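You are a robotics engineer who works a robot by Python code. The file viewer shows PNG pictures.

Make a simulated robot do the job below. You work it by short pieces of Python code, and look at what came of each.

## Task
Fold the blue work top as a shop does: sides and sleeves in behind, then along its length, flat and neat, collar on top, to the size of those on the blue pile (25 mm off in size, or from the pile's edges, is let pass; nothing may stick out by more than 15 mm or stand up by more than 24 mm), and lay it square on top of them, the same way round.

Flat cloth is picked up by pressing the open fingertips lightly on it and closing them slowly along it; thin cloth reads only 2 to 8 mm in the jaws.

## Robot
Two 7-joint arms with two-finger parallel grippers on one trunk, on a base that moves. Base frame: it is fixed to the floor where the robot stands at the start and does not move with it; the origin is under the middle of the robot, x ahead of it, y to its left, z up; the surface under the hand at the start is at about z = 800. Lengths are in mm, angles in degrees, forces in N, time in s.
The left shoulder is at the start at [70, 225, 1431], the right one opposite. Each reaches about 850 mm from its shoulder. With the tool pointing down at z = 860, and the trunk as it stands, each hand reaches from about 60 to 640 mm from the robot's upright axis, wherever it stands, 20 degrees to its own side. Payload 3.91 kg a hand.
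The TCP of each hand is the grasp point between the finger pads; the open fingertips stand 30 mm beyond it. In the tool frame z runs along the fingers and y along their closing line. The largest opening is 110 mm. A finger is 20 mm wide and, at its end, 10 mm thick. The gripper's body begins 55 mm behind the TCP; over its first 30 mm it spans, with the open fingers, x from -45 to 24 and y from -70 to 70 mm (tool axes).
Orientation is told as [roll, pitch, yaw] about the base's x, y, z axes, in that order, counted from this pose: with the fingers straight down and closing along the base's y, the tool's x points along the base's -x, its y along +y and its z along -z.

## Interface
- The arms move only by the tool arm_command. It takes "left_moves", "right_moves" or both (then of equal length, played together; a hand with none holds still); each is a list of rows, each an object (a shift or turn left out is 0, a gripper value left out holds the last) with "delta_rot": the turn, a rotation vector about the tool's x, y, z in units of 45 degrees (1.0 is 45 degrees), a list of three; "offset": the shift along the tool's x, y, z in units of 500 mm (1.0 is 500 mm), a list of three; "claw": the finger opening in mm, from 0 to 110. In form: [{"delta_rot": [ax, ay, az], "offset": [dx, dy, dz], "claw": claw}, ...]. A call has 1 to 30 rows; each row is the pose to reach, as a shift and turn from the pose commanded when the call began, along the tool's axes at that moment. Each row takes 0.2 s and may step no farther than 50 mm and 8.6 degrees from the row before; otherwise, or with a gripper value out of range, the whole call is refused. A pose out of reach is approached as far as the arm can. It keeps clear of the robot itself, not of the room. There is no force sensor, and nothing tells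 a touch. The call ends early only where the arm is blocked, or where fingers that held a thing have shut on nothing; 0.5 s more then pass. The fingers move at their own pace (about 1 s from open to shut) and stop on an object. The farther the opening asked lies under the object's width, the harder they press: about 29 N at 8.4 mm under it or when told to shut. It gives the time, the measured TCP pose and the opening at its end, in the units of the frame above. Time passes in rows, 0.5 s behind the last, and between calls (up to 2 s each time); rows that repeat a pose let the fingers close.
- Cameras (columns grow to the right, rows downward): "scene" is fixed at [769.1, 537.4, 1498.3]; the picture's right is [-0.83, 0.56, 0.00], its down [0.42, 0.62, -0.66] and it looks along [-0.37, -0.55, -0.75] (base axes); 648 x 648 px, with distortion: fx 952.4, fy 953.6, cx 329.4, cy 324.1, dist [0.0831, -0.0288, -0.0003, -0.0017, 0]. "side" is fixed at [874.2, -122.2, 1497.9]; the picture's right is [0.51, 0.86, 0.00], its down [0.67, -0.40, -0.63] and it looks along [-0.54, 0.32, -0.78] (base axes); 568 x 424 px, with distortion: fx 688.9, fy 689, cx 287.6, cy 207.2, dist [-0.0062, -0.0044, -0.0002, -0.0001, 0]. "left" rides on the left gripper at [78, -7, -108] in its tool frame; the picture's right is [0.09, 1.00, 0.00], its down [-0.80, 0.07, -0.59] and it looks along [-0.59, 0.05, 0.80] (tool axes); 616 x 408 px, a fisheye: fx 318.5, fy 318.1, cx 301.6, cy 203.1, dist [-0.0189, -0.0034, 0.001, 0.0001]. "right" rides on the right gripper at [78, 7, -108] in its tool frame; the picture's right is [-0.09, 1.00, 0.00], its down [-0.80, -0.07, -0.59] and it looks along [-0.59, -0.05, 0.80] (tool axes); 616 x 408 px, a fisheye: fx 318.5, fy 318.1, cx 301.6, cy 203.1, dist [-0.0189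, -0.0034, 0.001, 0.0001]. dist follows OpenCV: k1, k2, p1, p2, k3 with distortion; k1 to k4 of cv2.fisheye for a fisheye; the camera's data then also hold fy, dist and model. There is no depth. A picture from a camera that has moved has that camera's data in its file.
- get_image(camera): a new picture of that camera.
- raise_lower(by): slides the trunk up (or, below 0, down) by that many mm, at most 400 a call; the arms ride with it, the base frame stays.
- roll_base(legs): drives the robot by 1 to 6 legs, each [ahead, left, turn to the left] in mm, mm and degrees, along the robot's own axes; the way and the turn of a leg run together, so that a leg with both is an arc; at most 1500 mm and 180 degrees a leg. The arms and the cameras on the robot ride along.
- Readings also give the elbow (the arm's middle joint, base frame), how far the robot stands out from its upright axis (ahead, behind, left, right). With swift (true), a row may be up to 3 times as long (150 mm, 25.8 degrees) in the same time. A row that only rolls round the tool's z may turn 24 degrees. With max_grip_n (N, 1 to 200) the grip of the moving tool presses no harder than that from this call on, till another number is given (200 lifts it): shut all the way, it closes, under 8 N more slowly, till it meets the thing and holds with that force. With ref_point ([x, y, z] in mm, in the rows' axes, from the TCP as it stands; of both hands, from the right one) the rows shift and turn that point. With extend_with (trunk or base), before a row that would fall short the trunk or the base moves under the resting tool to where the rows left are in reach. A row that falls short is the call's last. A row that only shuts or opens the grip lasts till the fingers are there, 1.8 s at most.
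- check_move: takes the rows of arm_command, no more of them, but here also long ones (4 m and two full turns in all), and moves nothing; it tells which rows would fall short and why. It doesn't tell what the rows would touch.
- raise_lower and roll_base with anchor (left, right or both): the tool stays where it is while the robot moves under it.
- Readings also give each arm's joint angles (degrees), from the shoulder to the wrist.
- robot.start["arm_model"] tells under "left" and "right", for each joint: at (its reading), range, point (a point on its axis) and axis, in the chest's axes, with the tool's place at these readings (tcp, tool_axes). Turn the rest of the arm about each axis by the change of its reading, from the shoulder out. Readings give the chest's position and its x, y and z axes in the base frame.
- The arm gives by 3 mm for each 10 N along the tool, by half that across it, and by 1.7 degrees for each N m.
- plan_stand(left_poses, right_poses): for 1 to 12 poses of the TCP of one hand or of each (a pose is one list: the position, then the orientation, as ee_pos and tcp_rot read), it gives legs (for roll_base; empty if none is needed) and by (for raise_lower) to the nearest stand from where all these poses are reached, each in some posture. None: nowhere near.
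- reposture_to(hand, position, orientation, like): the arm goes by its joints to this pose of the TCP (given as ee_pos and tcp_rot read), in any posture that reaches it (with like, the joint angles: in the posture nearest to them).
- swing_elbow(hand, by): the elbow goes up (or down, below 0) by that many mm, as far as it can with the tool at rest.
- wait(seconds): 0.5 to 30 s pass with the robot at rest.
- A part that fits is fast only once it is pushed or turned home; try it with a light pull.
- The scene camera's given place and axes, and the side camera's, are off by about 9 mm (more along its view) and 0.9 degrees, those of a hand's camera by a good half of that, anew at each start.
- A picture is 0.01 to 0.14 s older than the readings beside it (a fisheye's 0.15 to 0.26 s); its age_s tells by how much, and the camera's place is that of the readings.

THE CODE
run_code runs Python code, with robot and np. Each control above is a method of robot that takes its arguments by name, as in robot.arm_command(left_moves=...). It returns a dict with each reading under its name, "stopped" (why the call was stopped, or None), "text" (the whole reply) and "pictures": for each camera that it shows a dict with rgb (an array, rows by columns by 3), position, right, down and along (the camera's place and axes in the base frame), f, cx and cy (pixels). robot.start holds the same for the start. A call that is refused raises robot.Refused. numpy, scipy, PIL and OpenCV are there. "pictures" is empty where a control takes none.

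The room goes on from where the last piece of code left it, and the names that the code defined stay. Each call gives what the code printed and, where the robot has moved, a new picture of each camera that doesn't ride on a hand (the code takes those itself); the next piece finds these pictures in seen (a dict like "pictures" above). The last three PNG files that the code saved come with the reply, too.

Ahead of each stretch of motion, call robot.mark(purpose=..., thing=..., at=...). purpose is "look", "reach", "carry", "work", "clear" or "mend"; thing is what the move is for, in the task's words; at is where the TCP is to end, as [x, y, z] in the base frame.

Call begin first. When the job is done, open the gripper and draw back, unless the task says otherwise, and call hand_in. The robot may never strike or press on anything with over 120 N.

Request:
begin()

```text
The code runs in /workdir/runs/start0.
t: 0.0
left_ee_pos: [487.4, 352.6, 1052.9]
left_tcp_rot: [-0.1, 0.1, 0.0]
left_grip_width: 110.0
left_joint angles: [86.1, 58.6, -105.6, 88.3, -70.9, -1.6, 119.8]
left_elbow: [242.0, 471.0, 1414.0]
right_ee_pos: [367.4, -76.7, 1011.9]
right_tcp_rot: [-0.1, 0.1, 0.1]
right_grip_width: 110.0
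right_joint angles: [-7.5, 4.1, -26.7, 113.3, 0.8, -104.6, 26.1]
right_elbow: [48.0, -238.0, 1131.0]
trunk travel left (down, up): [-926.0, 14.0]
robot x, y, heading: [-5.8, -1.6, 0.2]
stands out: [540.0, 260.0, 540.0, 300.0]
chest position: [4.6, 2.1, 1430.6]
chest axes: [[1.0, 0.0, -0.0032], [0.0, 1.0, -0.0014], [0.0032, 0.0014, 1.0]]
at 0 s; pictures: scene, side
```

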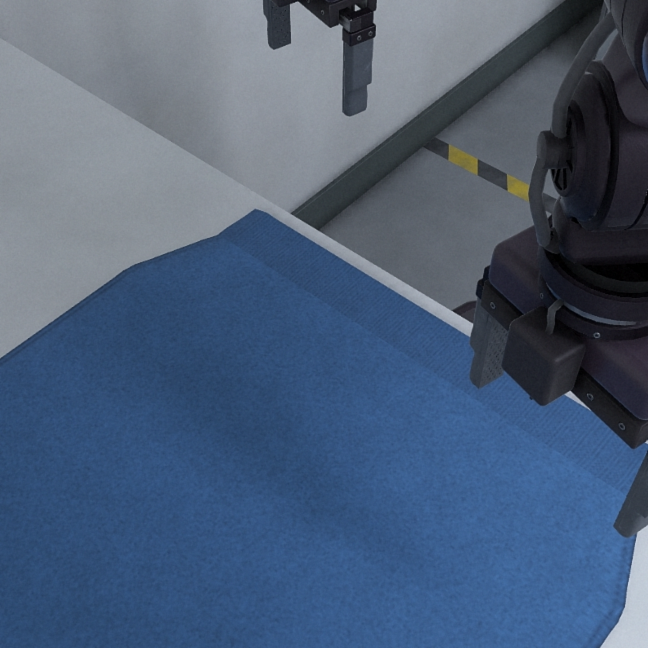

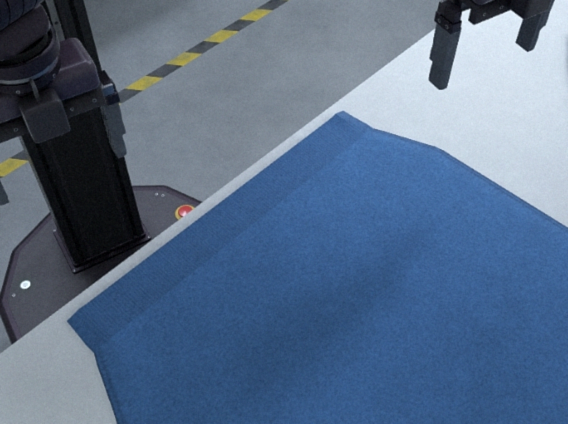

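```python
import json, os
from PIL import Image
print(os.getcwd())
s=robot.start
for k,v in s.items():
    if k not in('pictures','text'): print(k, v)
for c in ['left','right']:
    r=robot.get_image(camera=c)
    p=r['pictures'][c]
    print({k:v for k,v in p.items() if k!='rgb'})
    Image.fromarray(p['rgb']).resize((1232,816),Image.LANCZOS).save(c+'.png')
print(r.keys())
print({k:v for k,v in s['pictures']['scene'].items() if k!='rgb'})
print([m for m in dir(robot) if not m.startswith('_')])
```

```text
/workdir/runs/start0
stopped None
t 0.0
left_ee_pos [487.4, 352.6, 1052.9]
left_tcp_rot [-0.1, 0.1, 0.0]
left_grip_width 110.0
left_joint angles [86.1, 58.6, -105.6, 88.3, -70.9, -1.6, 119.8]
left_elbow [242.0, 471.0, 1414.0]
right_ee_pos [367.4, -76.7, 1011.9]
right_tcp_rot [-0.1, 0.1, 0.1]
right_grip_width 110.0
right_joint angles [-7.5, 4.1, -26.7, 113.3, 0.8, -104.6, 26.1]
right_elbow [48.0, -238.0, 1131.0]
trunk travel left (down, up) [-926.0, 14.0]
robot x, y, heading [-5.8, -1.6, 0.2]
stands out [540.0, 260.0, 540.0, 300.0]
chest position [4.6, 2.1, 1430.6]
chest axes [[1.0, 0.0, -0.0032], [0.0, 1.0, -0.0014], [0.0032, 0.0014, 1.0]]
arm_model {'left': {'at': [86.05, 58.61, -105.62, 88.31, -70.9, -1.57, 119.76], 'range': [[-66.0, 170.0], [-23.0, 147.0], [-147.0, 147.0], [2.0, 144.0], [-84.0, 84.0], [-115.0, 115.0], [-172.0, 172.0]], 'point': [[65.4, 152.9, 0.6], [65.4, 222.9, 0.7], [112.1, 299.8, -2.2], [237.3, 469.0, -15.6], [480.3, 350.8, -108.5], [479.6, 349.2, -183.4], [479.9, 349.3, -238.4]], 'axis': [[0.0, -1.0, -0.0014], [0.0656, -0.0014, 0.9978], [-0.5197, -0.8537, 0.0329], [-0.2925, 0.1416, -0.9457], [-0.4958, -0.8681, 0.0234], [-0.8684, 0.4959, -0.0032], [-0.0048, -0.002, 1.0]], 'slides': [False, False, False, False, False, False, False], 'tcp': [480.5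, 349.5, -373.4], 'tool_axes': [[-1.0, -0.0006, -0.0048], [-0.0006, 1.0, 0.0019], [0.0048, 0.002, -1.0]]}, 'right': {'at': [-7.53, 4.1, -26.66, 113.26, 0.85, -104.6, 26.07], 'range': [[-66.0, 170.0], [-23.0, 147.0], [-147.0, 147.0], [2.0, 144.0], [-84.0, 84.0], [-115.0, 115.0], [-172.0, 172.0]], 'point': [[65.4, -157.1, 0.2], [65.4, -227.1, 0.1], [53.9, -233.4, -89.0], [44.8, -239.2, -299.6], [294.8, -111.8, -245.7], [359.8, -79.9, -226.4], [360.1, -79.8, -281.4]], 'axis': [[0.0, -1.0, -0.0014], [-0.9918, -0.0002, 0.1278], [-0.1275, -0.0701, -0.9894], [0.4531, -0.8914, 0.0048], [0.2313, 0.1124, -0.9664], [0.4403, -0.8978, 0.001], [0.0052, 0.0014, -1.0]], 'slides': [False, False, False, False, False, False, False], 'tcp': [360.8, -79.6, -416.4], 'tool_axes': [[-1.0, -0.0009, -0.0052], [-0.0009, 1.0, 0.0014], [0.0052, 0.0014, -1.0]]}}
{'position': array([ 409.9,  346.3, 1161.5]), 'right': array([-8.790e-02,  9.962e-01, -8.000e-04]), 'down': array([0.802 , 0.0712, 0.5931]), 'along': array([ 0.5908,  0.0515, -0.8051]), 'f': 318.5, 'cx': 301.6, 'cy': 203.1, 'fy': 318.1, 'dist': array([-0.0189, -0.0034,  0.001 ,  0.0001]), 'model': 'fisheye', 'age_s': 0.2}
{'position': array([ 288.9,  -70.1, 1120.5]), 'right': array([ 0.0877,  0.9961, -0.0016]), 'down': array([ 0.8017, -0.0697,  0.5936]), 'along': array([ 0.5912, -0.0533, -0.8048]), 'f': 318.5, 'cx': 301.6, 'cy': 203.1, 'fy': 318.1, 'dist': array([-0.0189, -0.0034,  0.001 ,  0.0001]), 'model': 'fisheye', 'age_s': 0.207}
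dict_keys(['stopped', 'text', 'taken', 'pictures'])
{'position': array([ 769.1,  537.4, 1498.3]), 'right': array([-0.8261,  0.5635,  0.    ]), 'down': array([ 0.4226,  0.6196, -0.6614]), 'along': array([-0.3727, -0.5464, -0.75  ]), 'f': 952.4, 'cx': 329.4, 'cy': 324.1, 'fy': 953.6, 'dist': array([ 0.0831, -0.0288, -0.0003, -0.0017,  0.    ]), 'model': 'radial', 'age_s': 0.074}
['Refused', 'start']
at 0 s; pictures: left.png, right.png
```

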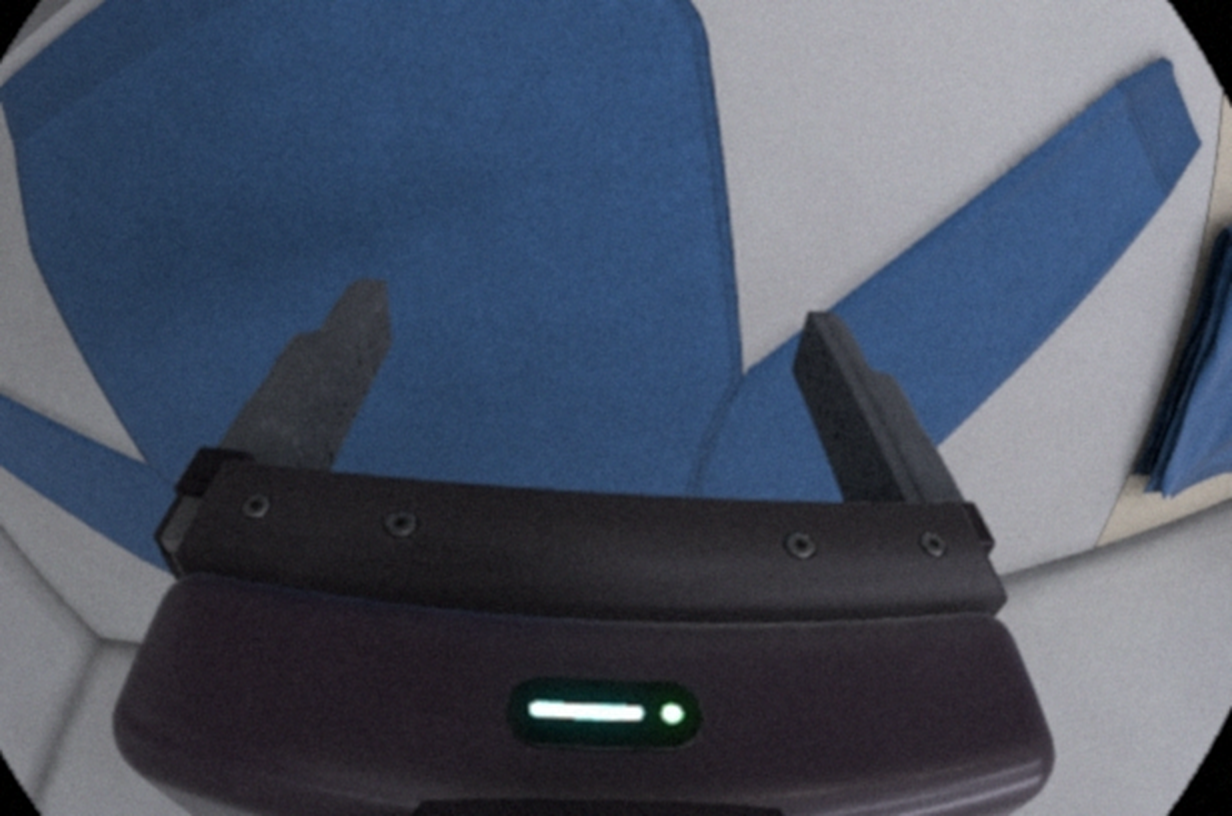

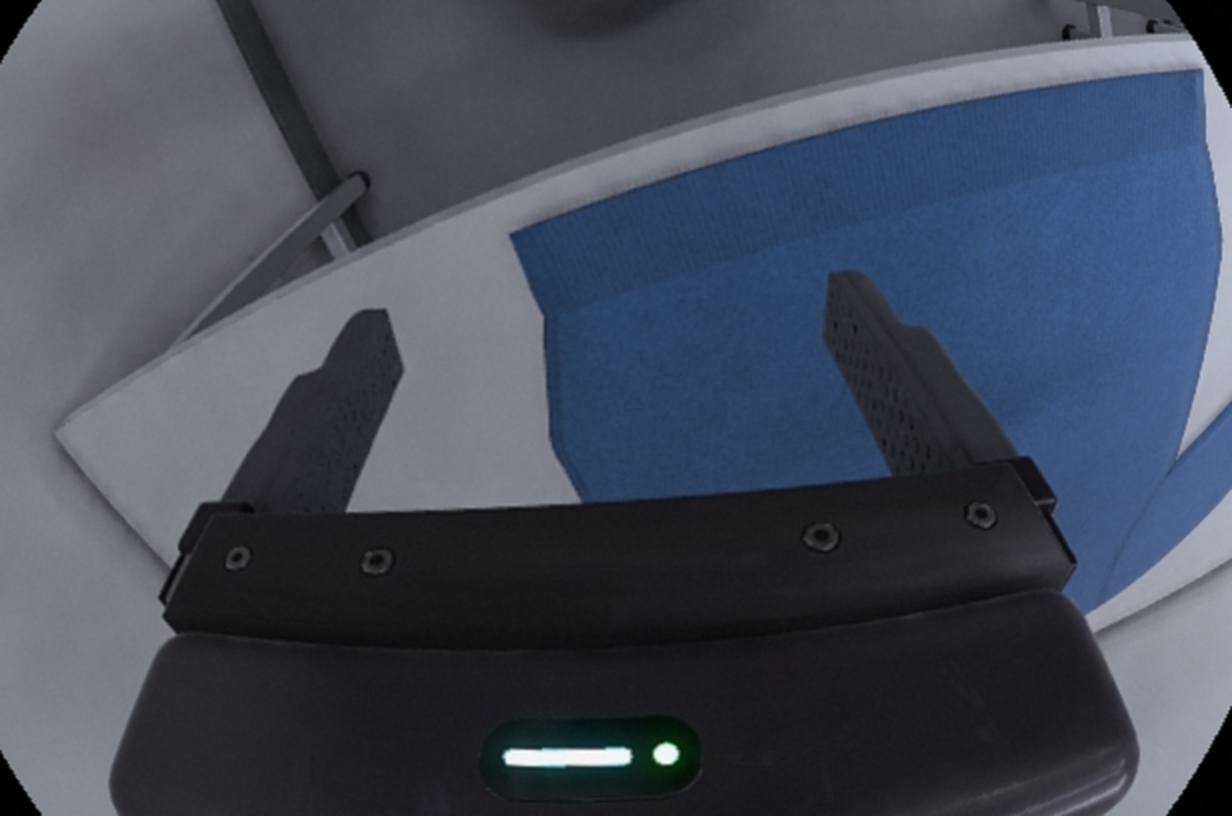

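```python
import cv2, numpy as np
from PIL import Image, ImageDraw
from scipy.spatial.transform import Rotation as Rot
def proj(p,P):
    P=np.asarray(P,float); sh=P.shape[:-1]
    d=P.reshape(-1,3)-np.array(p['position'])
    x=d@np.array(p['right']); y=d@np.array(p['down']); z=d@np.array(p['along'])
    D=np.array(p['dist'])
    if p['model']=='fisheye':
        r=np.hypot(x,y); th=np.arctan2(r,z)
        td=th*(1+D[0]*th**2+D[1]*th**4+D[2]*th**6+D[3]*th**8)
        u=p['cx']+p['f']*td*x/np.maximum(r,1e-9); v=p['cy']+p['fy']*td*y/np.maximum(r,1e-9)
        ok=th<1.25
    else:
        zz=np.maximum(z,1e-6); a=x/zz;b=y/zz;r2=a*a+b*b
        k=1+D[0]*r2+D[1]*r2**2+D[4]*r2**3
        u=p['cx']+p['f']*(a*k+2*D[2]*a*b+D[3]*(r2+2*a*a)); v=p['cy']+p['fy']*(b*k+D[2]*(r2+2*b*b)+2*D[3]*a*b)
        ok=(z>0)&(r2<0.6)
    u=np.where(ok,u,-1e4);v=np.where(ok,v,-1e4)
    return np.stack([u,v],-1).reshape(sh+(2,))
def ray(p,u,v):
    K=np.array([[p['f'],0,p['cx']],[0,p['fy'],p['cy']],[0,0,1]])
    pt=np.array([[[u,v]]],float)
    if p['model']=='fisheye':
        a=(u-p['cx'])/p['f'];b=(v-p['cy'])/p['fy'];td=np.hypot(a,b);th=td;D=p['dist']
        for _ in range(20): th=td/(1+D[0]*th**2+D[1]*th**4+D[2]*th**6+D[3]*th**8)
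        l=np.array([np.sin(th)*a/max(td,1e-9),np.sin(th)*b/max(td,1e-9),np.cos(th)])
    else:
        q=cv2.undistortPoints(pt,K,np.array(p['dist']))[0,0]; l=np.array([q[0],q[1],1])
    d=l[0]*np.array(p['right'])+l[1]*np.array(p['down'])+l[2]*np.array(p['along'])
    return d/np.linalg.norm(d)
def hit(p,u,v,z=800):
    d=ray(p,u,v);o=np.array(p['position']);return o+d*(z-o[2])/d[2]
def tri(obs):
    A=np.zeros((3,3));b=np.zeros(3)
    for p,u,v in obs:
        d=ray(p,u,v);M=np.eye(3)-np.outer(d,d);A+=M;b+=M@np.array(p['position'])
    X=np.linalg.solve(A,b)
    return X,[np.round(proj(p,X)-[u,v],1) for p,u,v in obs]
def ortho(p,xr=(150,1250),yr=(-900,1400),z=800,s=0.6,grid=100,name=None,gain=1.3):
    # up = +x, left = +y
    H=int((xr[1]-xr[0])*s);W=int((yr[1]-yr[0])*s)
    X=xr[1]-(np.arange(H))/s;Y=yr[1]-(np.arange(W))/s
    P=np.stack([X[:,None]+0*Y[None],0*X[:,None]+Y[None],np.full((H,W),z)],-1)
    uv=proj(p,P).astype(np.float32)
    im=cv2.remap(p['rgb'],uv[...,0],uv[...,1],cv2.INTER_CUBIC)
    im=np.clip(im*float(gain),0,255).astype(np.uint8)
    if grid:
        ov=im.copy()
        for x in range(int(np.ceil(xr[0]/grid))*grid,int(xr[1]),grid):
            r=int(round((xr[1]-x)*s));cv2.line(ov,(0,r),(W,r),(255,255,0),1)
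        for y in range(int(np.ceil(yr[0]/grid))*grid,int(yr[1]),grid):
            c=int(round((yr[1]-y)*s));cv2.line(ov,(c,0),(c,H),(255,255,0),1)
        im=cv2.addWeighted(im,0.75,ov,0.25,0)
        for x in range(int(np.ceil(xr[0]/grid))*grid,int(xr[1]),grid):
            r=int(round((xr[1]-x)*s));cv2.putText(im,str(x),(2,r-2),0,0.4,(255,60,60),1)
        for y in range(int(np.ceil(yr[0]/grid))*grid,int(yr[1]),grid):
            c=int(round((yr[1]-y)*s));cv2.putText(im,str(y),(c+2,12),0,0.4,(255,60,60),1)
    if name: Image.fromarray(im).save(name)
    return im
def pic(c):
    return robot.get_image(camera=c)['pictures'][c]
def show(p,name,k=2,gain=1.3):
    im=np.clip(p['rgb']*float(gain),0,255).astype(np.uint8)
    Image.fromarray(im).resize((int(im.shape[1]*k),int(im.shape[0]*k)),Image.LANCZOS).save(name)
P0={c:pic(c) for c in['left','right','scene','side']}
ortho(P0['left'],name='a.png');ortho(P0['right'],name='b.png')
a=ortho(P0['scene'],xr=(150,900),yr=(-400,600),s=0.7);b=ortho(P0['side'],xr=(150,900),yr=(-400,600),s=0.7)
Image.fromarray(np.hstack([a,b])).save('c.png')
```

```text
at 0 s; pictures: a.png, b.png, c.png
```

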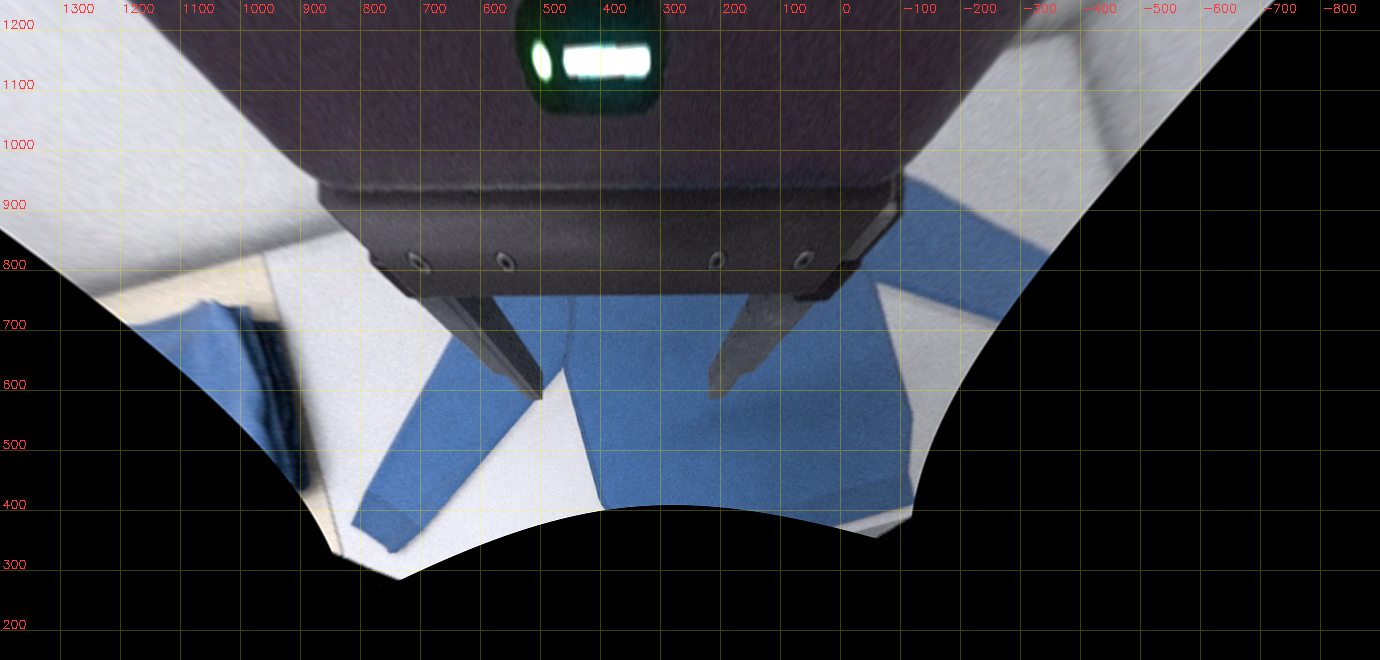

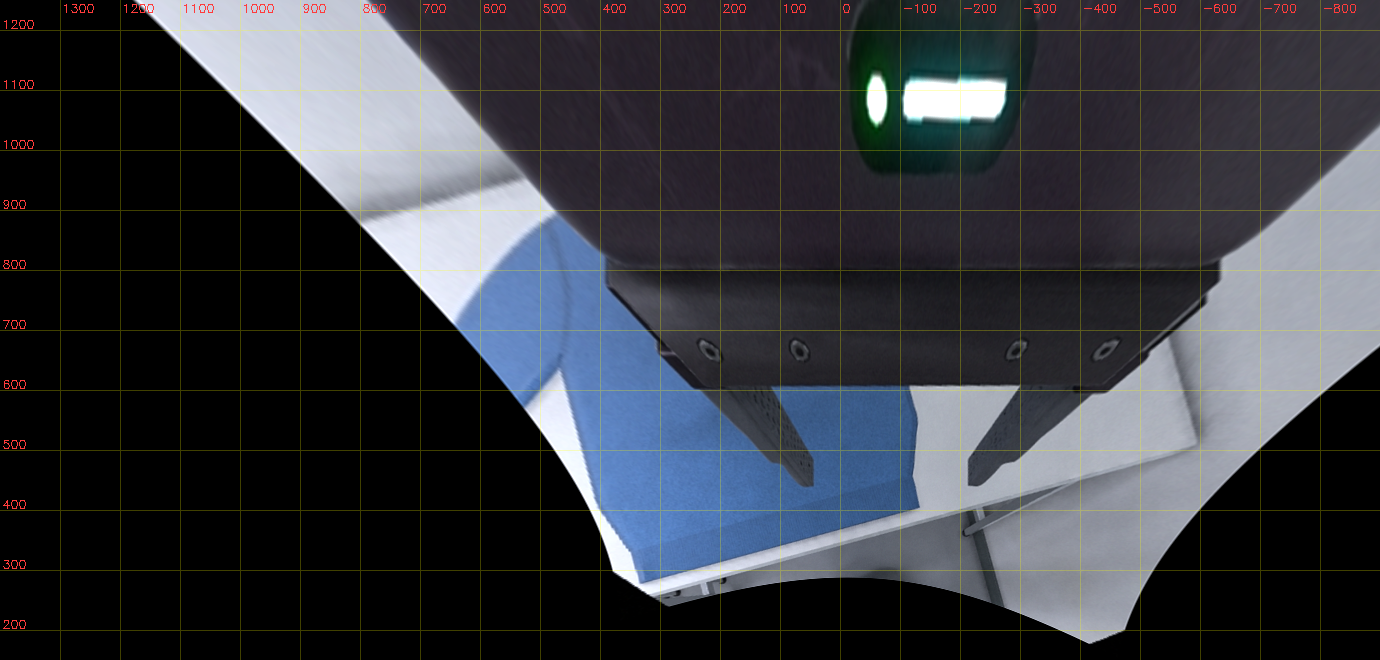

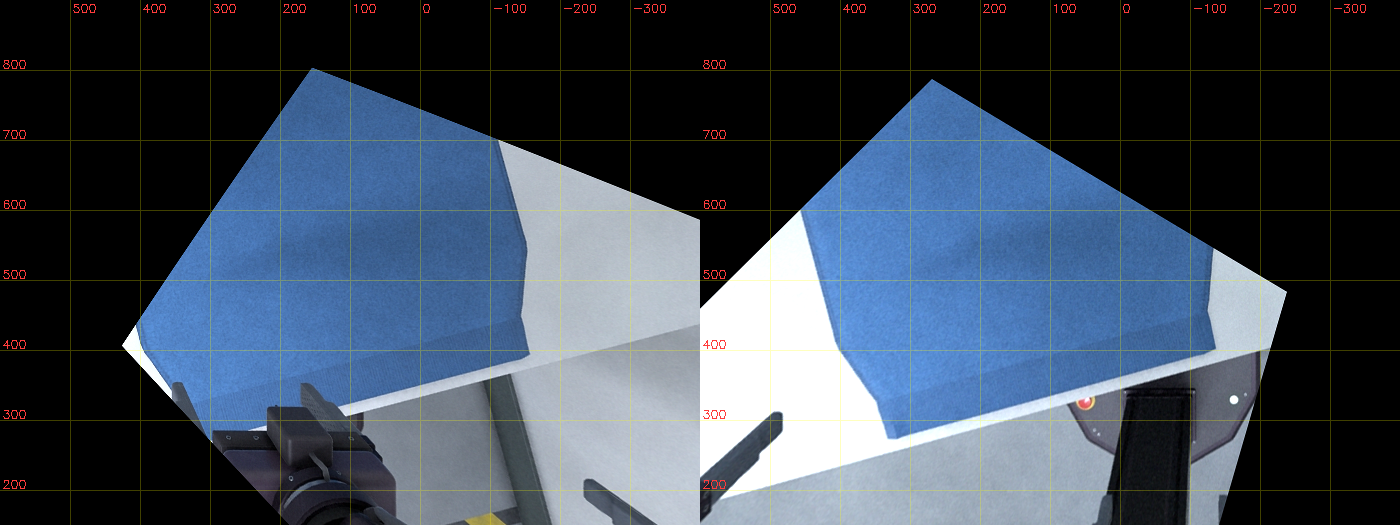

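```python
show(P0['side'],'a.png',k=2.4,gain=2.0)
p=P0['side']
for uv in [(112,256),(75,272),(150,240),(22,140),(110,150)]:
    d=ray(p,*uv);o=np.array(p['position'])
    print(uv,[np.round(o+d*(z-o[2])/d[2]) for z in (100,200,300,400,800)])
r=robot.check_move(left_moves=[{'offset':[0,0,-0.3]}]);print(r['text'])
print(robot.start['text'])
```

```text
(112, 256) [array([-187.,    8.,  100.]), array([-111.,   -1.,  200.]), array([-35., -11., 300.]), array([ 41., -20., 400.]), array([345., -57., 800.])]
(75, 272) [array([-188.,  -87.,  100.]), array([-112.,  -89.,  200.]), array([-36., -92., 300.]), array([ 40., -94., 400.]), array([ 344., -105.,  800.])]
(150, 240) [array([-183.,  109.,  100.]), array([-108.,   92.,  200.]), array([-32.,  75., 300.]), array([ 44.,  59., 400.]), array([346.,  -7., 800.])]
(22, 140) [array([-694.,  -60.,  100.]), array([-582.,  -65.,  200.]), array([-470.,  -69.,  300.]), array([-358.,  -74.,  400.]), array([ 91., -91., 800.])]
(110, 150) [array([-529.,  139.,  100.]), array([-429.,  121.,  200.]), array([-328.,  102.,  300.]), array([-228.,   83.,  400.]), array([174.,   8., 800.])]
every row is in reach
t: 0.0
left_ee_pos: [487.4, 352.6, 1052.9]
left_tcp_rot: [-0.1, 0.1, 0.0]
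left_grip_width: 110.0
left_joint angles: [86.1, 58.6, -105.6, 88.3, -70.9, -1.6, 119.8]
left_elbow: [242.0, 471.0, 1414.0]
right_ee_pos: [367.4, -76.7, 1011.9]
right_tcp_rot: [-0.1, 0.1, 0.1]
right_grip_width: 110.0
right_joint angles: [-7.5, 4.1, -26.7, 113.3, 0.8, -104.6, 26.1]
right_elbow: [48.0, -238.0, 1131.0]
trunk travel left (down, up): [-926.0, 14.0]
robot x, y, heading: [-5.8, -1.6, 0.2]
stands out: [540.0, 260.0, 540.0, 300.0]
chest position: [4.6, 2.1, 1430.6]
chest axes: [[1.0, 0.0, -0.0032], [0.0, 1.0, -0.0014], [0.0032, 0.0014, 1.0]]
at 0 s; pictures: scene, side, a.png
```

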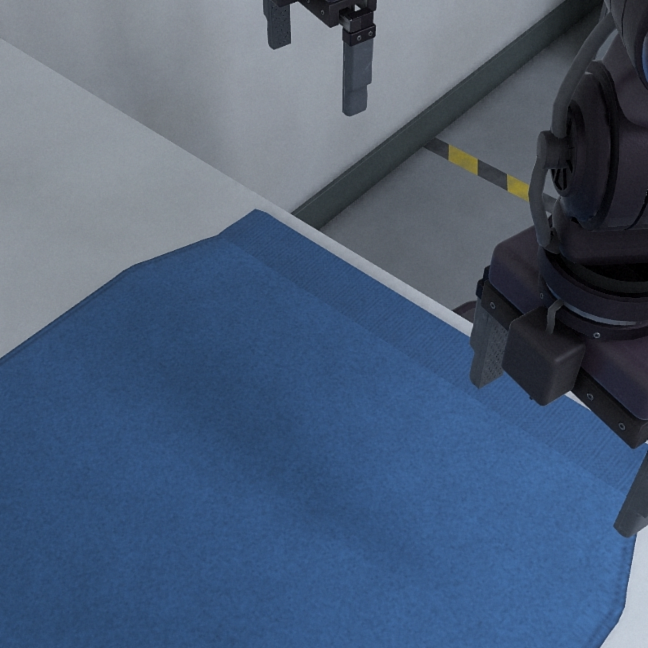

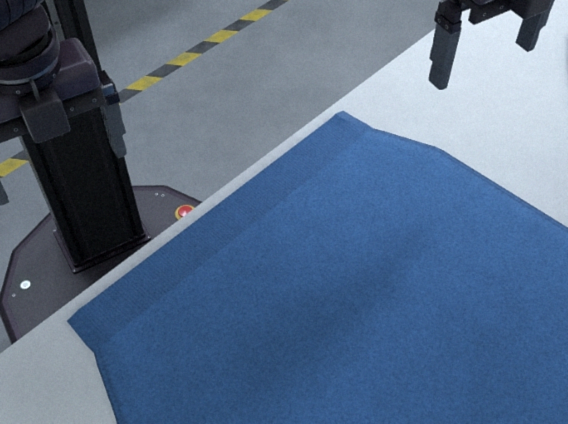

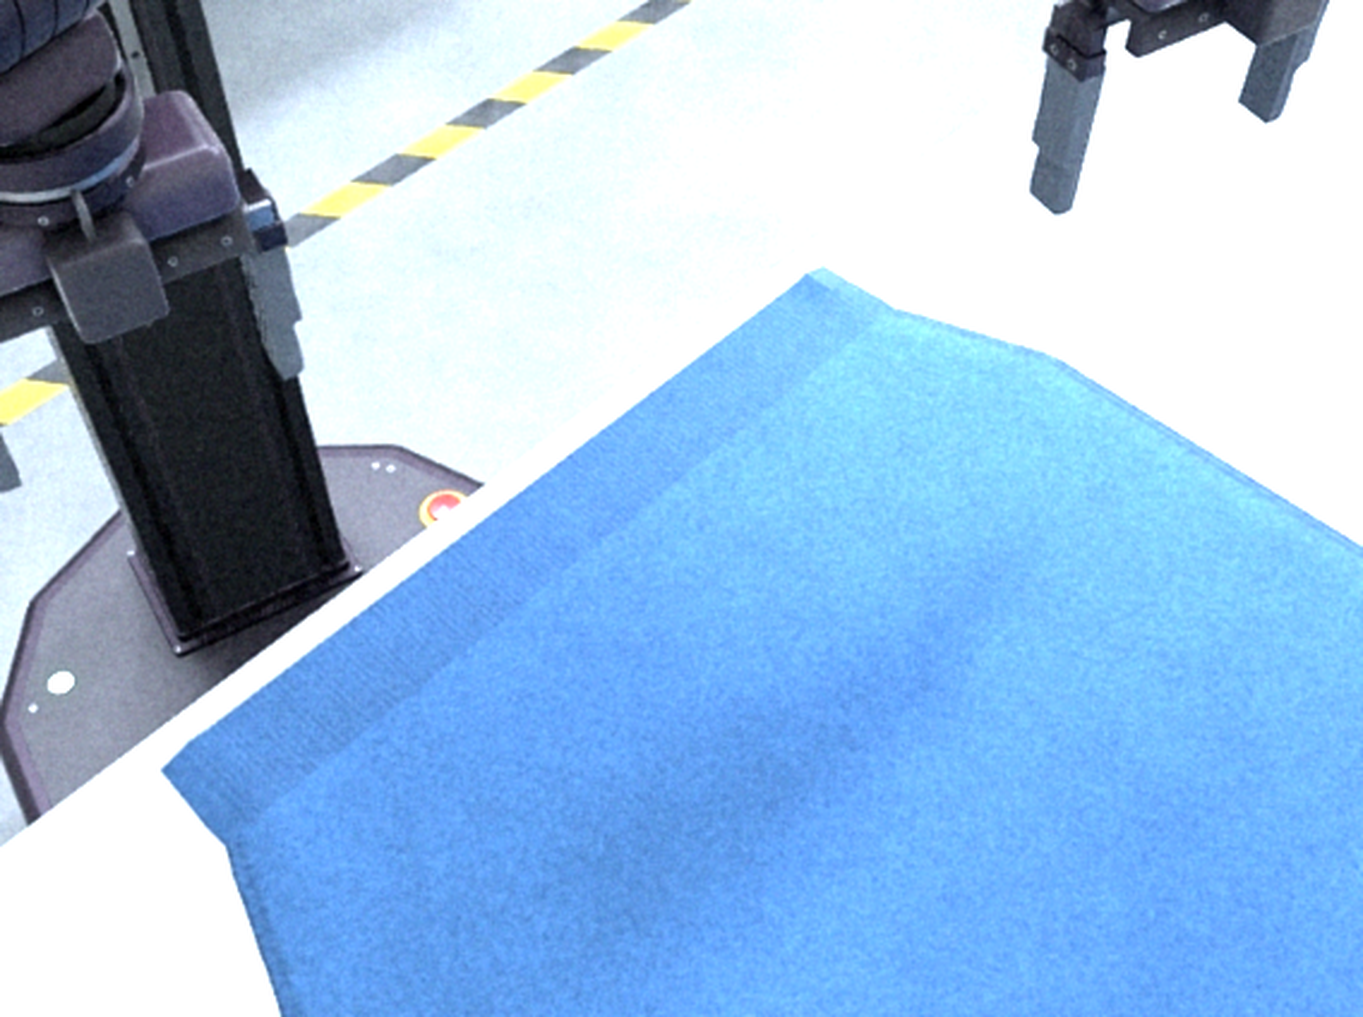

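```python
TH=np.radians(15.0)
RT=Rot.from_euler('z',TH).as_matrix()
def W(p): return RT@np.array(p,float)      # table->world
def T(p): return RT.T@np.array(p,float)    # world->table
def tcam(p):
    q=dict(p)
    for k in('position','right','down','along'): q[k]=T(p[k])
    return q
def pic(c): return tcam(robot.get_image(camera=c)['pictures'][c])
P0={k:tcam(v) for k,v in P0.items()}
p=P0['right']
for uv in [(180,90),(535,17),(577,13),(295,17),(110,0),(165,125)]:
    print(uv,np.round(hit(p,*uv,z=15)))
for uv in [(28,217),(128,147),(300,62),(500,22)]:
    print(uv,np.round(hit(p,*uv,z=800)))
ortho(p,xr=(0,800),yr=(-900,1000),z=15,s=0.7,name='a.png',gain=2)
R0=np.diag([-1.,1,-1])
def Rof(rpy): return Rot.from_euler('xyz',rpy,degrees=True).as_matrix()@R0
def rpy_of(R): return Rot.from_matrix(R@R0.T).as_euler('xyz',degrees=True)
ST=dict(robot.start)
def upd(r):
    global ST
    ST=dict(ST); ST.update({k:v for k,v in r.items() if k not in('pictures',)})
def meas(h):
    return T(ST[h+'_ee_pos']), RT.T@Rof(ST[h+'_tcp_rot'])
def status():
    for h in('left','right'):
        p,R=meas(h);print(h,np.round(p,1),np.round(rpy_of(R),1),'grip',ST[h+'_grip_width'],'q',ST[h+'_joint angles'],'elbow',np.round(T(ST[h+'_elbow'])))
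    b=ST['robot x, y, heading'];print('t',ST['t'],'base',np.round(T([b[0],b[1],0])[:2],1),round(b[2]-15,1),'chest z',ST['chest position'][2],'stopped',ST['stopped'])
status()
```

```text
(180, 90) [ 382. -668.   15.]
(535, 17) [483. 753.  15.]
(577, 13) [ 478. 1032.   15.]
(295, 17) [ 301. -182.   15.]
(110, 0) [ -83. -766.   15.]
(165, 125) [ 482. -799.   15.]
(28, 217) [ 342. -704.  800.]
(128, 147) [ 328. -396.  800.]
(300, 62) [ 318. -166.  800.]
(500, 22) [327.  62. 800.]
left [ 562.1  214.4 1052.9] [ -0.1   0.1 -15. ] grip 110.0 q [86.1, 58.6, -105.6, 88.3, -70.9, -1.6, 119.8] elbow [ 356.  392. 1414.]
right [ 335.  -169.2 1011.9] [ -0.1   0.1 -14.9] grip 110.0 q [-7.5, 4.1, -26.7, 113.3, 0.8, -104.6, 26.1] elbow [ -15. -242. 1131.]
t 0.0 base [-6. -0.] -14.8 chest z 1430.6 stopped None
at 0 s; pictures: a.png
```

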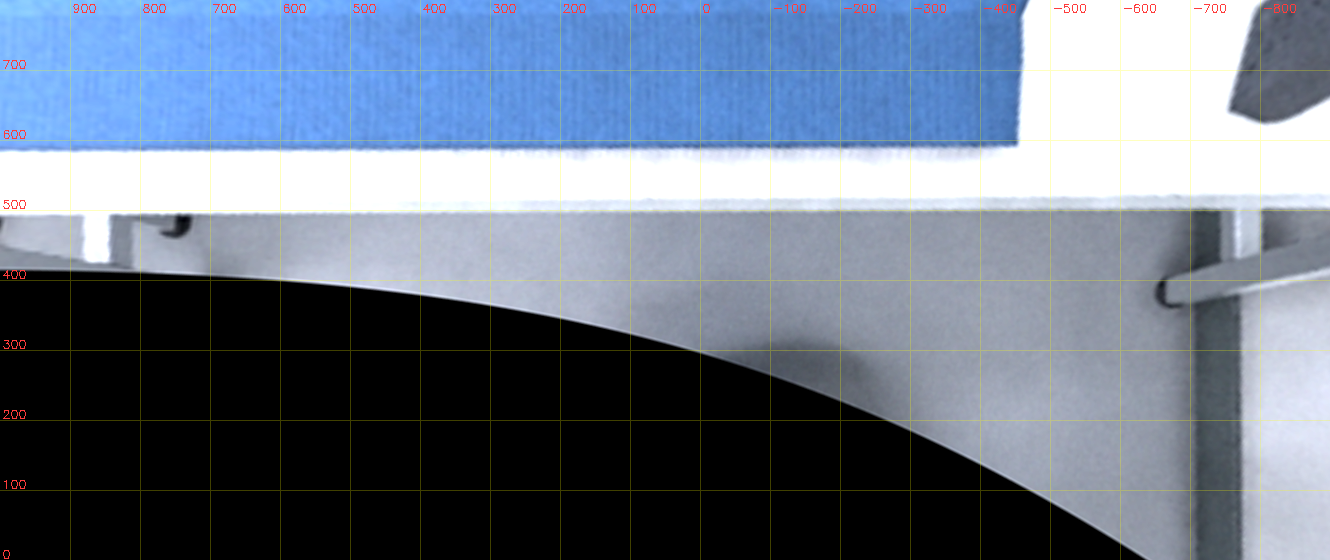

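```python
from scipy.spatial.transform import Slerp
CMD={}
def sync(hs=('left','right')):
    for h in hs:
        p,R=meas(h); CMD[h]=[p,R,CMD[h][2] if h in CMD else 110.]
sync()
def asR(r): 
    r=np.array(r,float); return r if r.shape==(3,3) else Rof(r)
def rows_of(h,poses):
    p0,Rr,c0=CMD[h];out=[]
    for p,R,c in poses:
        d={'offset':(Rr.T@(np.array(p)-p0)/500).tolist(),'delta_rot':(Rot.from_matrix(Rr.T@R).as_rotvec()/np.radians(45)).tolist()}
        if c is not None: d['claw']=float(c)
        out.append(d)
    return out
def dense(start,wps,blend=40):
    # polyline through waypoints with rounded corners; returns dense samples
    P=[np.array(start[0],float)]+[np.array(w[0],float) for w in wps]
    Rs=[start[1]];C=[start[2]]
    for w in wps:
        Rs.append(asR(w[1]) if len(w)>1 and w[1] is not None else Rs[-1]); C.append(w[2] if len(w)>2 and w[2] is not None else C[-1])
    L=[0]
    for i in range(1,len(P)):
        ang=np.degrees(Rot.from_matrix(Rs[i-1].T@Rs[i]).magnitude())
        L.append(L[-1]+max(np.linalg.norm(P[i]-P[i-1]),ang*5.8,1e-3))
    L=np.array(L);P=np.array(P);sl=Slerp(L,Rot.from_matrix(np.array(Rs)))
    def f(s):
        s=float(np.clip(s,0,1))*L[-1]
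        b=min(blend,s,L[-1]-s)
        ss=np.clip(s+np.linspace(-b,b,9),0,L[-1])
        p=np.array([np.interp(ss,L,P[:,k]).mean() for k in range(3)])
        return p,sl(ss).mean().as_matrix(),float(np.interp(s,L,C))
    return f,L[-1]
def ease(n,a=0.25):
    t=np.linspace(0,1,400);v=np.minimum(1,np.minimum(t,1-t)/a+0.15);s=np.cumsum(v);s=(s-s[0])/(s[-1]-s[0])
    return np.interp(np.arange(1,n+1)/n,t,s)
def plan(left=None,right=None,step=40,blend=40,n=None):
    fs={h:dense(CMD[h],w,blend) for h,w in(('left',left),('right',right)) if w}
    Lm=max(L for f,L in fs.values())
    if n is None: n=max(2,int(np.ceil(Lm/step/0.81)))
    S=ease(n)
    return {h:[f(s) for s in S] for h,(f,L) in fs.items()}
def check(pl):
    n=len(next(iter(pl.values())));idx=np.unique(np.linspace(0,n-1,min(n,30)).round().astype(int))
    r=robot.check_move(**{h+'_moves':rows_of(h,[v[i] for i in idx]) for h,v in pl.items()});print(r['text']);return r
def play(pl,quiet=False,**kw):
    n=len(next(iter(pl.values())));k=int(np.ceil(n/30));edges=np.linspace(0,n,k+1).round().astype(int)
    for a,b in zip(edges[:-1],edges[1:]):
        args={}
        for h,v in pl.items():
            seg=[];last=CMD[h][2]
            for p,R,c in v[a:b]:
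                if c is not None and abs(c-last)>1e-6: seg.append((p,R,c));last=c
                else: seg.append((p,R,None))
            args[h+'_moves']=rows_of(h,seg)
        r=robot.arm_command(**args,**kw);upd(r)
        for h,v in pl.items():
            cs=[x[2] for x in v[a:b] if x[2] is not None]
            CMD[h]=[np.array(v[b-1][0],float),v[b-1][1],cs[-1] if cs else CMD[h][2]]
        if r['stopped']:
            print('STOPPED',r['text']);sync(list(pl));break
    if not quiet: status()
    return r
def mark(purpose,thing,at): robot.mark(purpose=purpose,thing=thing,at=[float(round(x)) for x in W(at)])
pl=plan(left=[((480,700,1220),(0,-8,25))],right=[((540,-170,1230),(0,-10,0))])
print(len(pl['left']));check(pl)
```

```text
17
right hand would fall short: row 5, 6, 7, 8, 9, 10, 11, 12, 13, 14, 15, 16, 17 (row 5: the arm would meet the robot's body; short by 19.0 mm and 1.0 degrees; another posture of the arm reaches the last pose; with extend_with the robot looks for a place from which the rows are in reach)
at 0 s; pictures: scene, side
```

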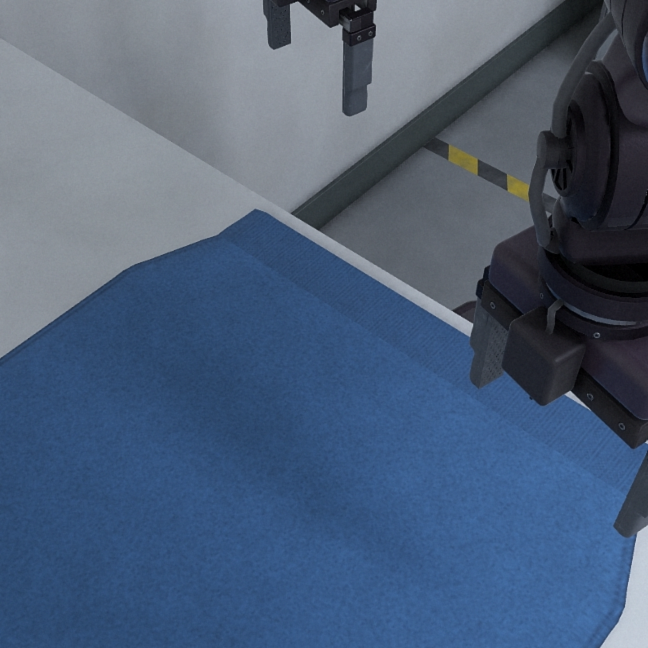

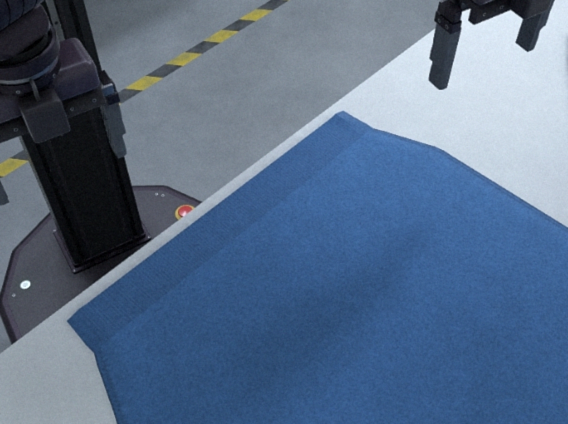

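```python
AM=robot.start['arm_model']
def fk(h,q):
    m=AM[h];R=np.eye(3);t=np.zeros(3);pts=[];axs=[]
    for i in range(7):
        a=np.array(m['axis'][i]);a=a/np.linalg.norm(a);p=np.array(m['point'][i])
        pts.append(R@p+t);axs.append(R@a)
        Ri=Rot.from_rotvec(a*np.radians(q[i]-m['at'][i])).as_matrix()
        t=R@(p-Ri@p)+t;R=R@Ri
    return R@np.array(m['tcp'])+t,R@np.array(m['tool_axes']).T,np.array(pts),np.array(axs)
for h in('left','right'):
    p,R,pts,axs=fk(h,[0]*7);print(h,np.round(p),np.round(R,2),np.round(pts),np.round(axs,2),sep='\n')
import io,contextlib
def chk(pl):
    n=len(next(iter(pl.values())));idx=np.unique(np.linspace(0,n-1,min(n,30)).round().astype(int))
    return robot.check_move(**{h+'_moves':rows_of(h,[v[i] for i in idx]) for h,v in pl.items()})['text']
for tgt in [((540,-170,1130),(0,-25,0)),((600,-170,1130),(0,-20,0)),((560,-200,1180),(0,-30,0)),((560,-250,1100),(0,-20,0))]:
    print(tgt,chk(plan(right=[tgt])))
```

```text
left
[  68.  224. -849.]
[[-1. -0.  0.]
 [-0.  1.  0.]
 [-0.  0. -1.]]
[[  65.  153.    1.]
 [  65.  223.    1.]
 [  66.  223.  -89.]
 [  87.  223. -299.]
 [  67.  224. -584.]
 [  68.  224. -659.]
 [  68.  224. -714.]]
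[[ 0. -1. -0.]
 [ 1. -0.  0.]
 [-0. -0.  1.]
 [ 0. -1. -0.]
 [ 1.  0.  0.]
 [ 0. -1. -0.]
 [-0. -0.  1.]]
right
[  68. -226. -850.]
[[-1.  0.  0.]
 [ 0.  1.  0.]
 [-0.  0. -1.]]
[[  65. -157.    0.]
 [  65. -227.    0.]
 [  66. -227.  -90.]
 [  86. -227. -300.]
 [  67. -226. -585.]
 [  68. -226. -660.]
 [  68. -226. -715.]]
[[ 0. -1. -0.]
 [-1. -0. -0.]
 [ 0.  0. -1.]
 [-0. -1. -0.]
 [-1.  0. -0.]
 [-0. -1. -0.]
 [ 0.  0. -1.]]
((540, -170, 1130), (0, -25, 0)) every row is in reach
((600, -170, 1130), (0, -20, 0)) every row is in reach
((560, -200, 1180), (0, -30, 0)) every row is in reach
((560, -250, 1100), (0, -20, 0)) every row is in reach
at 0 s; pictures: scene, side
```

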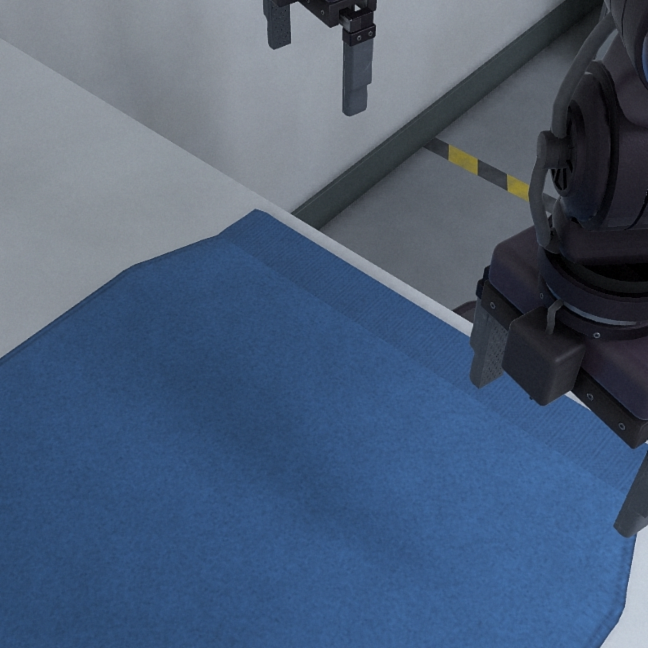

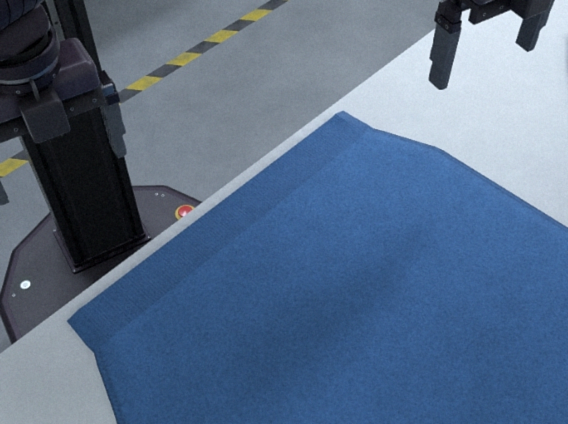

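```python
for tgt in [((540,-220,1130),(0,-14,0)),((560,-220,1120),(0,-12,0)),((520,-220,1130),(0,-18,-20)),((540,-220,1150),(0,-18,-15)),((540,-220,1150),(0,-20,-20))]:
    print(tgt,chk(plan(right=[tgt])))
for tgt in [((520,740,1200),(0,-12,30)),((540,720,1180),(0,-12,35)),((560,740,1180),(0,-10,40))]:
    print(tgt,chk(plan(left=[tgt])))
```

```text
((540, -220, 1130), (0, -14, 0)) right hand would fall short: row 3, 4, 5, 6, 7, 8 (row 3: the arm would meet the robot's body; short by 8.0 mm and 1.0 degrees; another posture of the arm reaches the last pose; with extend_with the robot looks for a place from which the rows are in reach)
((560, -220, 1120), (0, -12, 0)) right hand would fall short: row 3, 4, 5, 6, 7, 8 (row 3: the arm would meet the robot's body; short by 7.0 mm and 1.0 degrees; another posture of the arm reaches the last pose; with extend_with the robot looks for a place from which the rows are in reach)
((520, -220, 1130), (0, -18, -20)) every row is in reach
((540, -220, 1150), (0, -18, -15)) every row is in reach
((540, -220, 1150), (0, -20, -20)) every row is in reach
((520, 740, 1200), (0, -12, 30)) left hand would fall short: row 16, 17 (row 16: joint 3, 4 at its end (1 is at the shoulder); short by 6.0 mm and 1.0 degrees; another posture of the arm reaches the last pose; with extend_with the robot looks for a place from which the rows are in reach)
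((540, 720, 1180), (0, -12, 35)) every row is in reach
((560, 740, 1180), (0, -10, 40)) left hand would fall short: row 15, 16, 17 (row 15: joint 3, 4 at its end (1 is at the shoulder); short by 24.0 mm and 2.0 degrees; another posture of the arm reaches the last pose; with extend_with the robot looks for a place from which the rows are in reach)
at 0 s; pictures: scene, side
```

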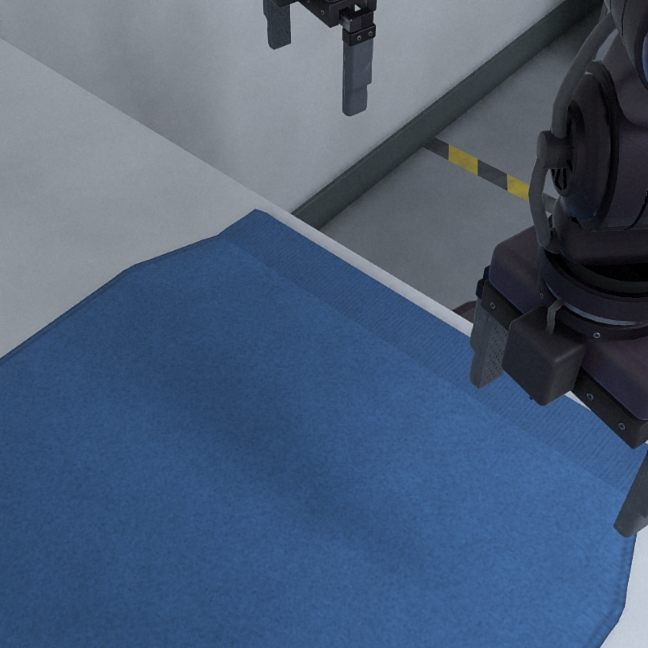

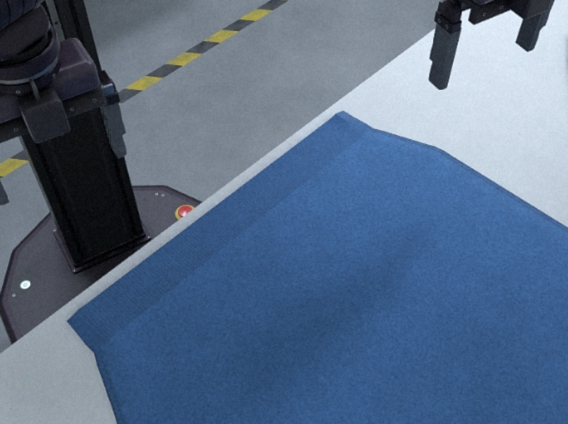

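```python
pl=plan(left=[((530,710,1180),(0,-12,35))],right=[((540,-220,1150),(0,-18,-15))])
print(chk(pl))
mark('look','blue pile and the collar of the blue work top',(530,710,1180))
play(pl)
P1={c:pic(c) for c in['left','right']}
show(P1['left'],'a.png');show(P1['right'],'b.png')
a=ortho(P1['left'],xr=(300,1200),yr=(100,1400),s=0.55);b=ortho(P1['right'],xr=(300,1200),yr=(-800,500),s=0.55)
Image.fromarray(np.hstack([a,b])).save('c.png')
```

```text
every row is in reach
left [ 531.4  712.  1181. ] [  0.2 -12.   35. ] grip 110.0 q [96.1, 67.7, -129.7, 8.7, -72.1, 34.8, 89.5] elbow [ 321.  429. 1432.]
right [ 538.9 -221.2 1150.1] [  0.1 -17.9 -15. ] grip 110.0 q [25.4, -5.1, -16.5, 94.5, -11.1, -103.2, 27.8] elbow [ 158. -242. 1170.]
t 4.5 base [-6. -0.] -14.8 chest z 1430.7 stopped None
at 5 s; pictures: scene, side, a.png, b.png, c.png
```

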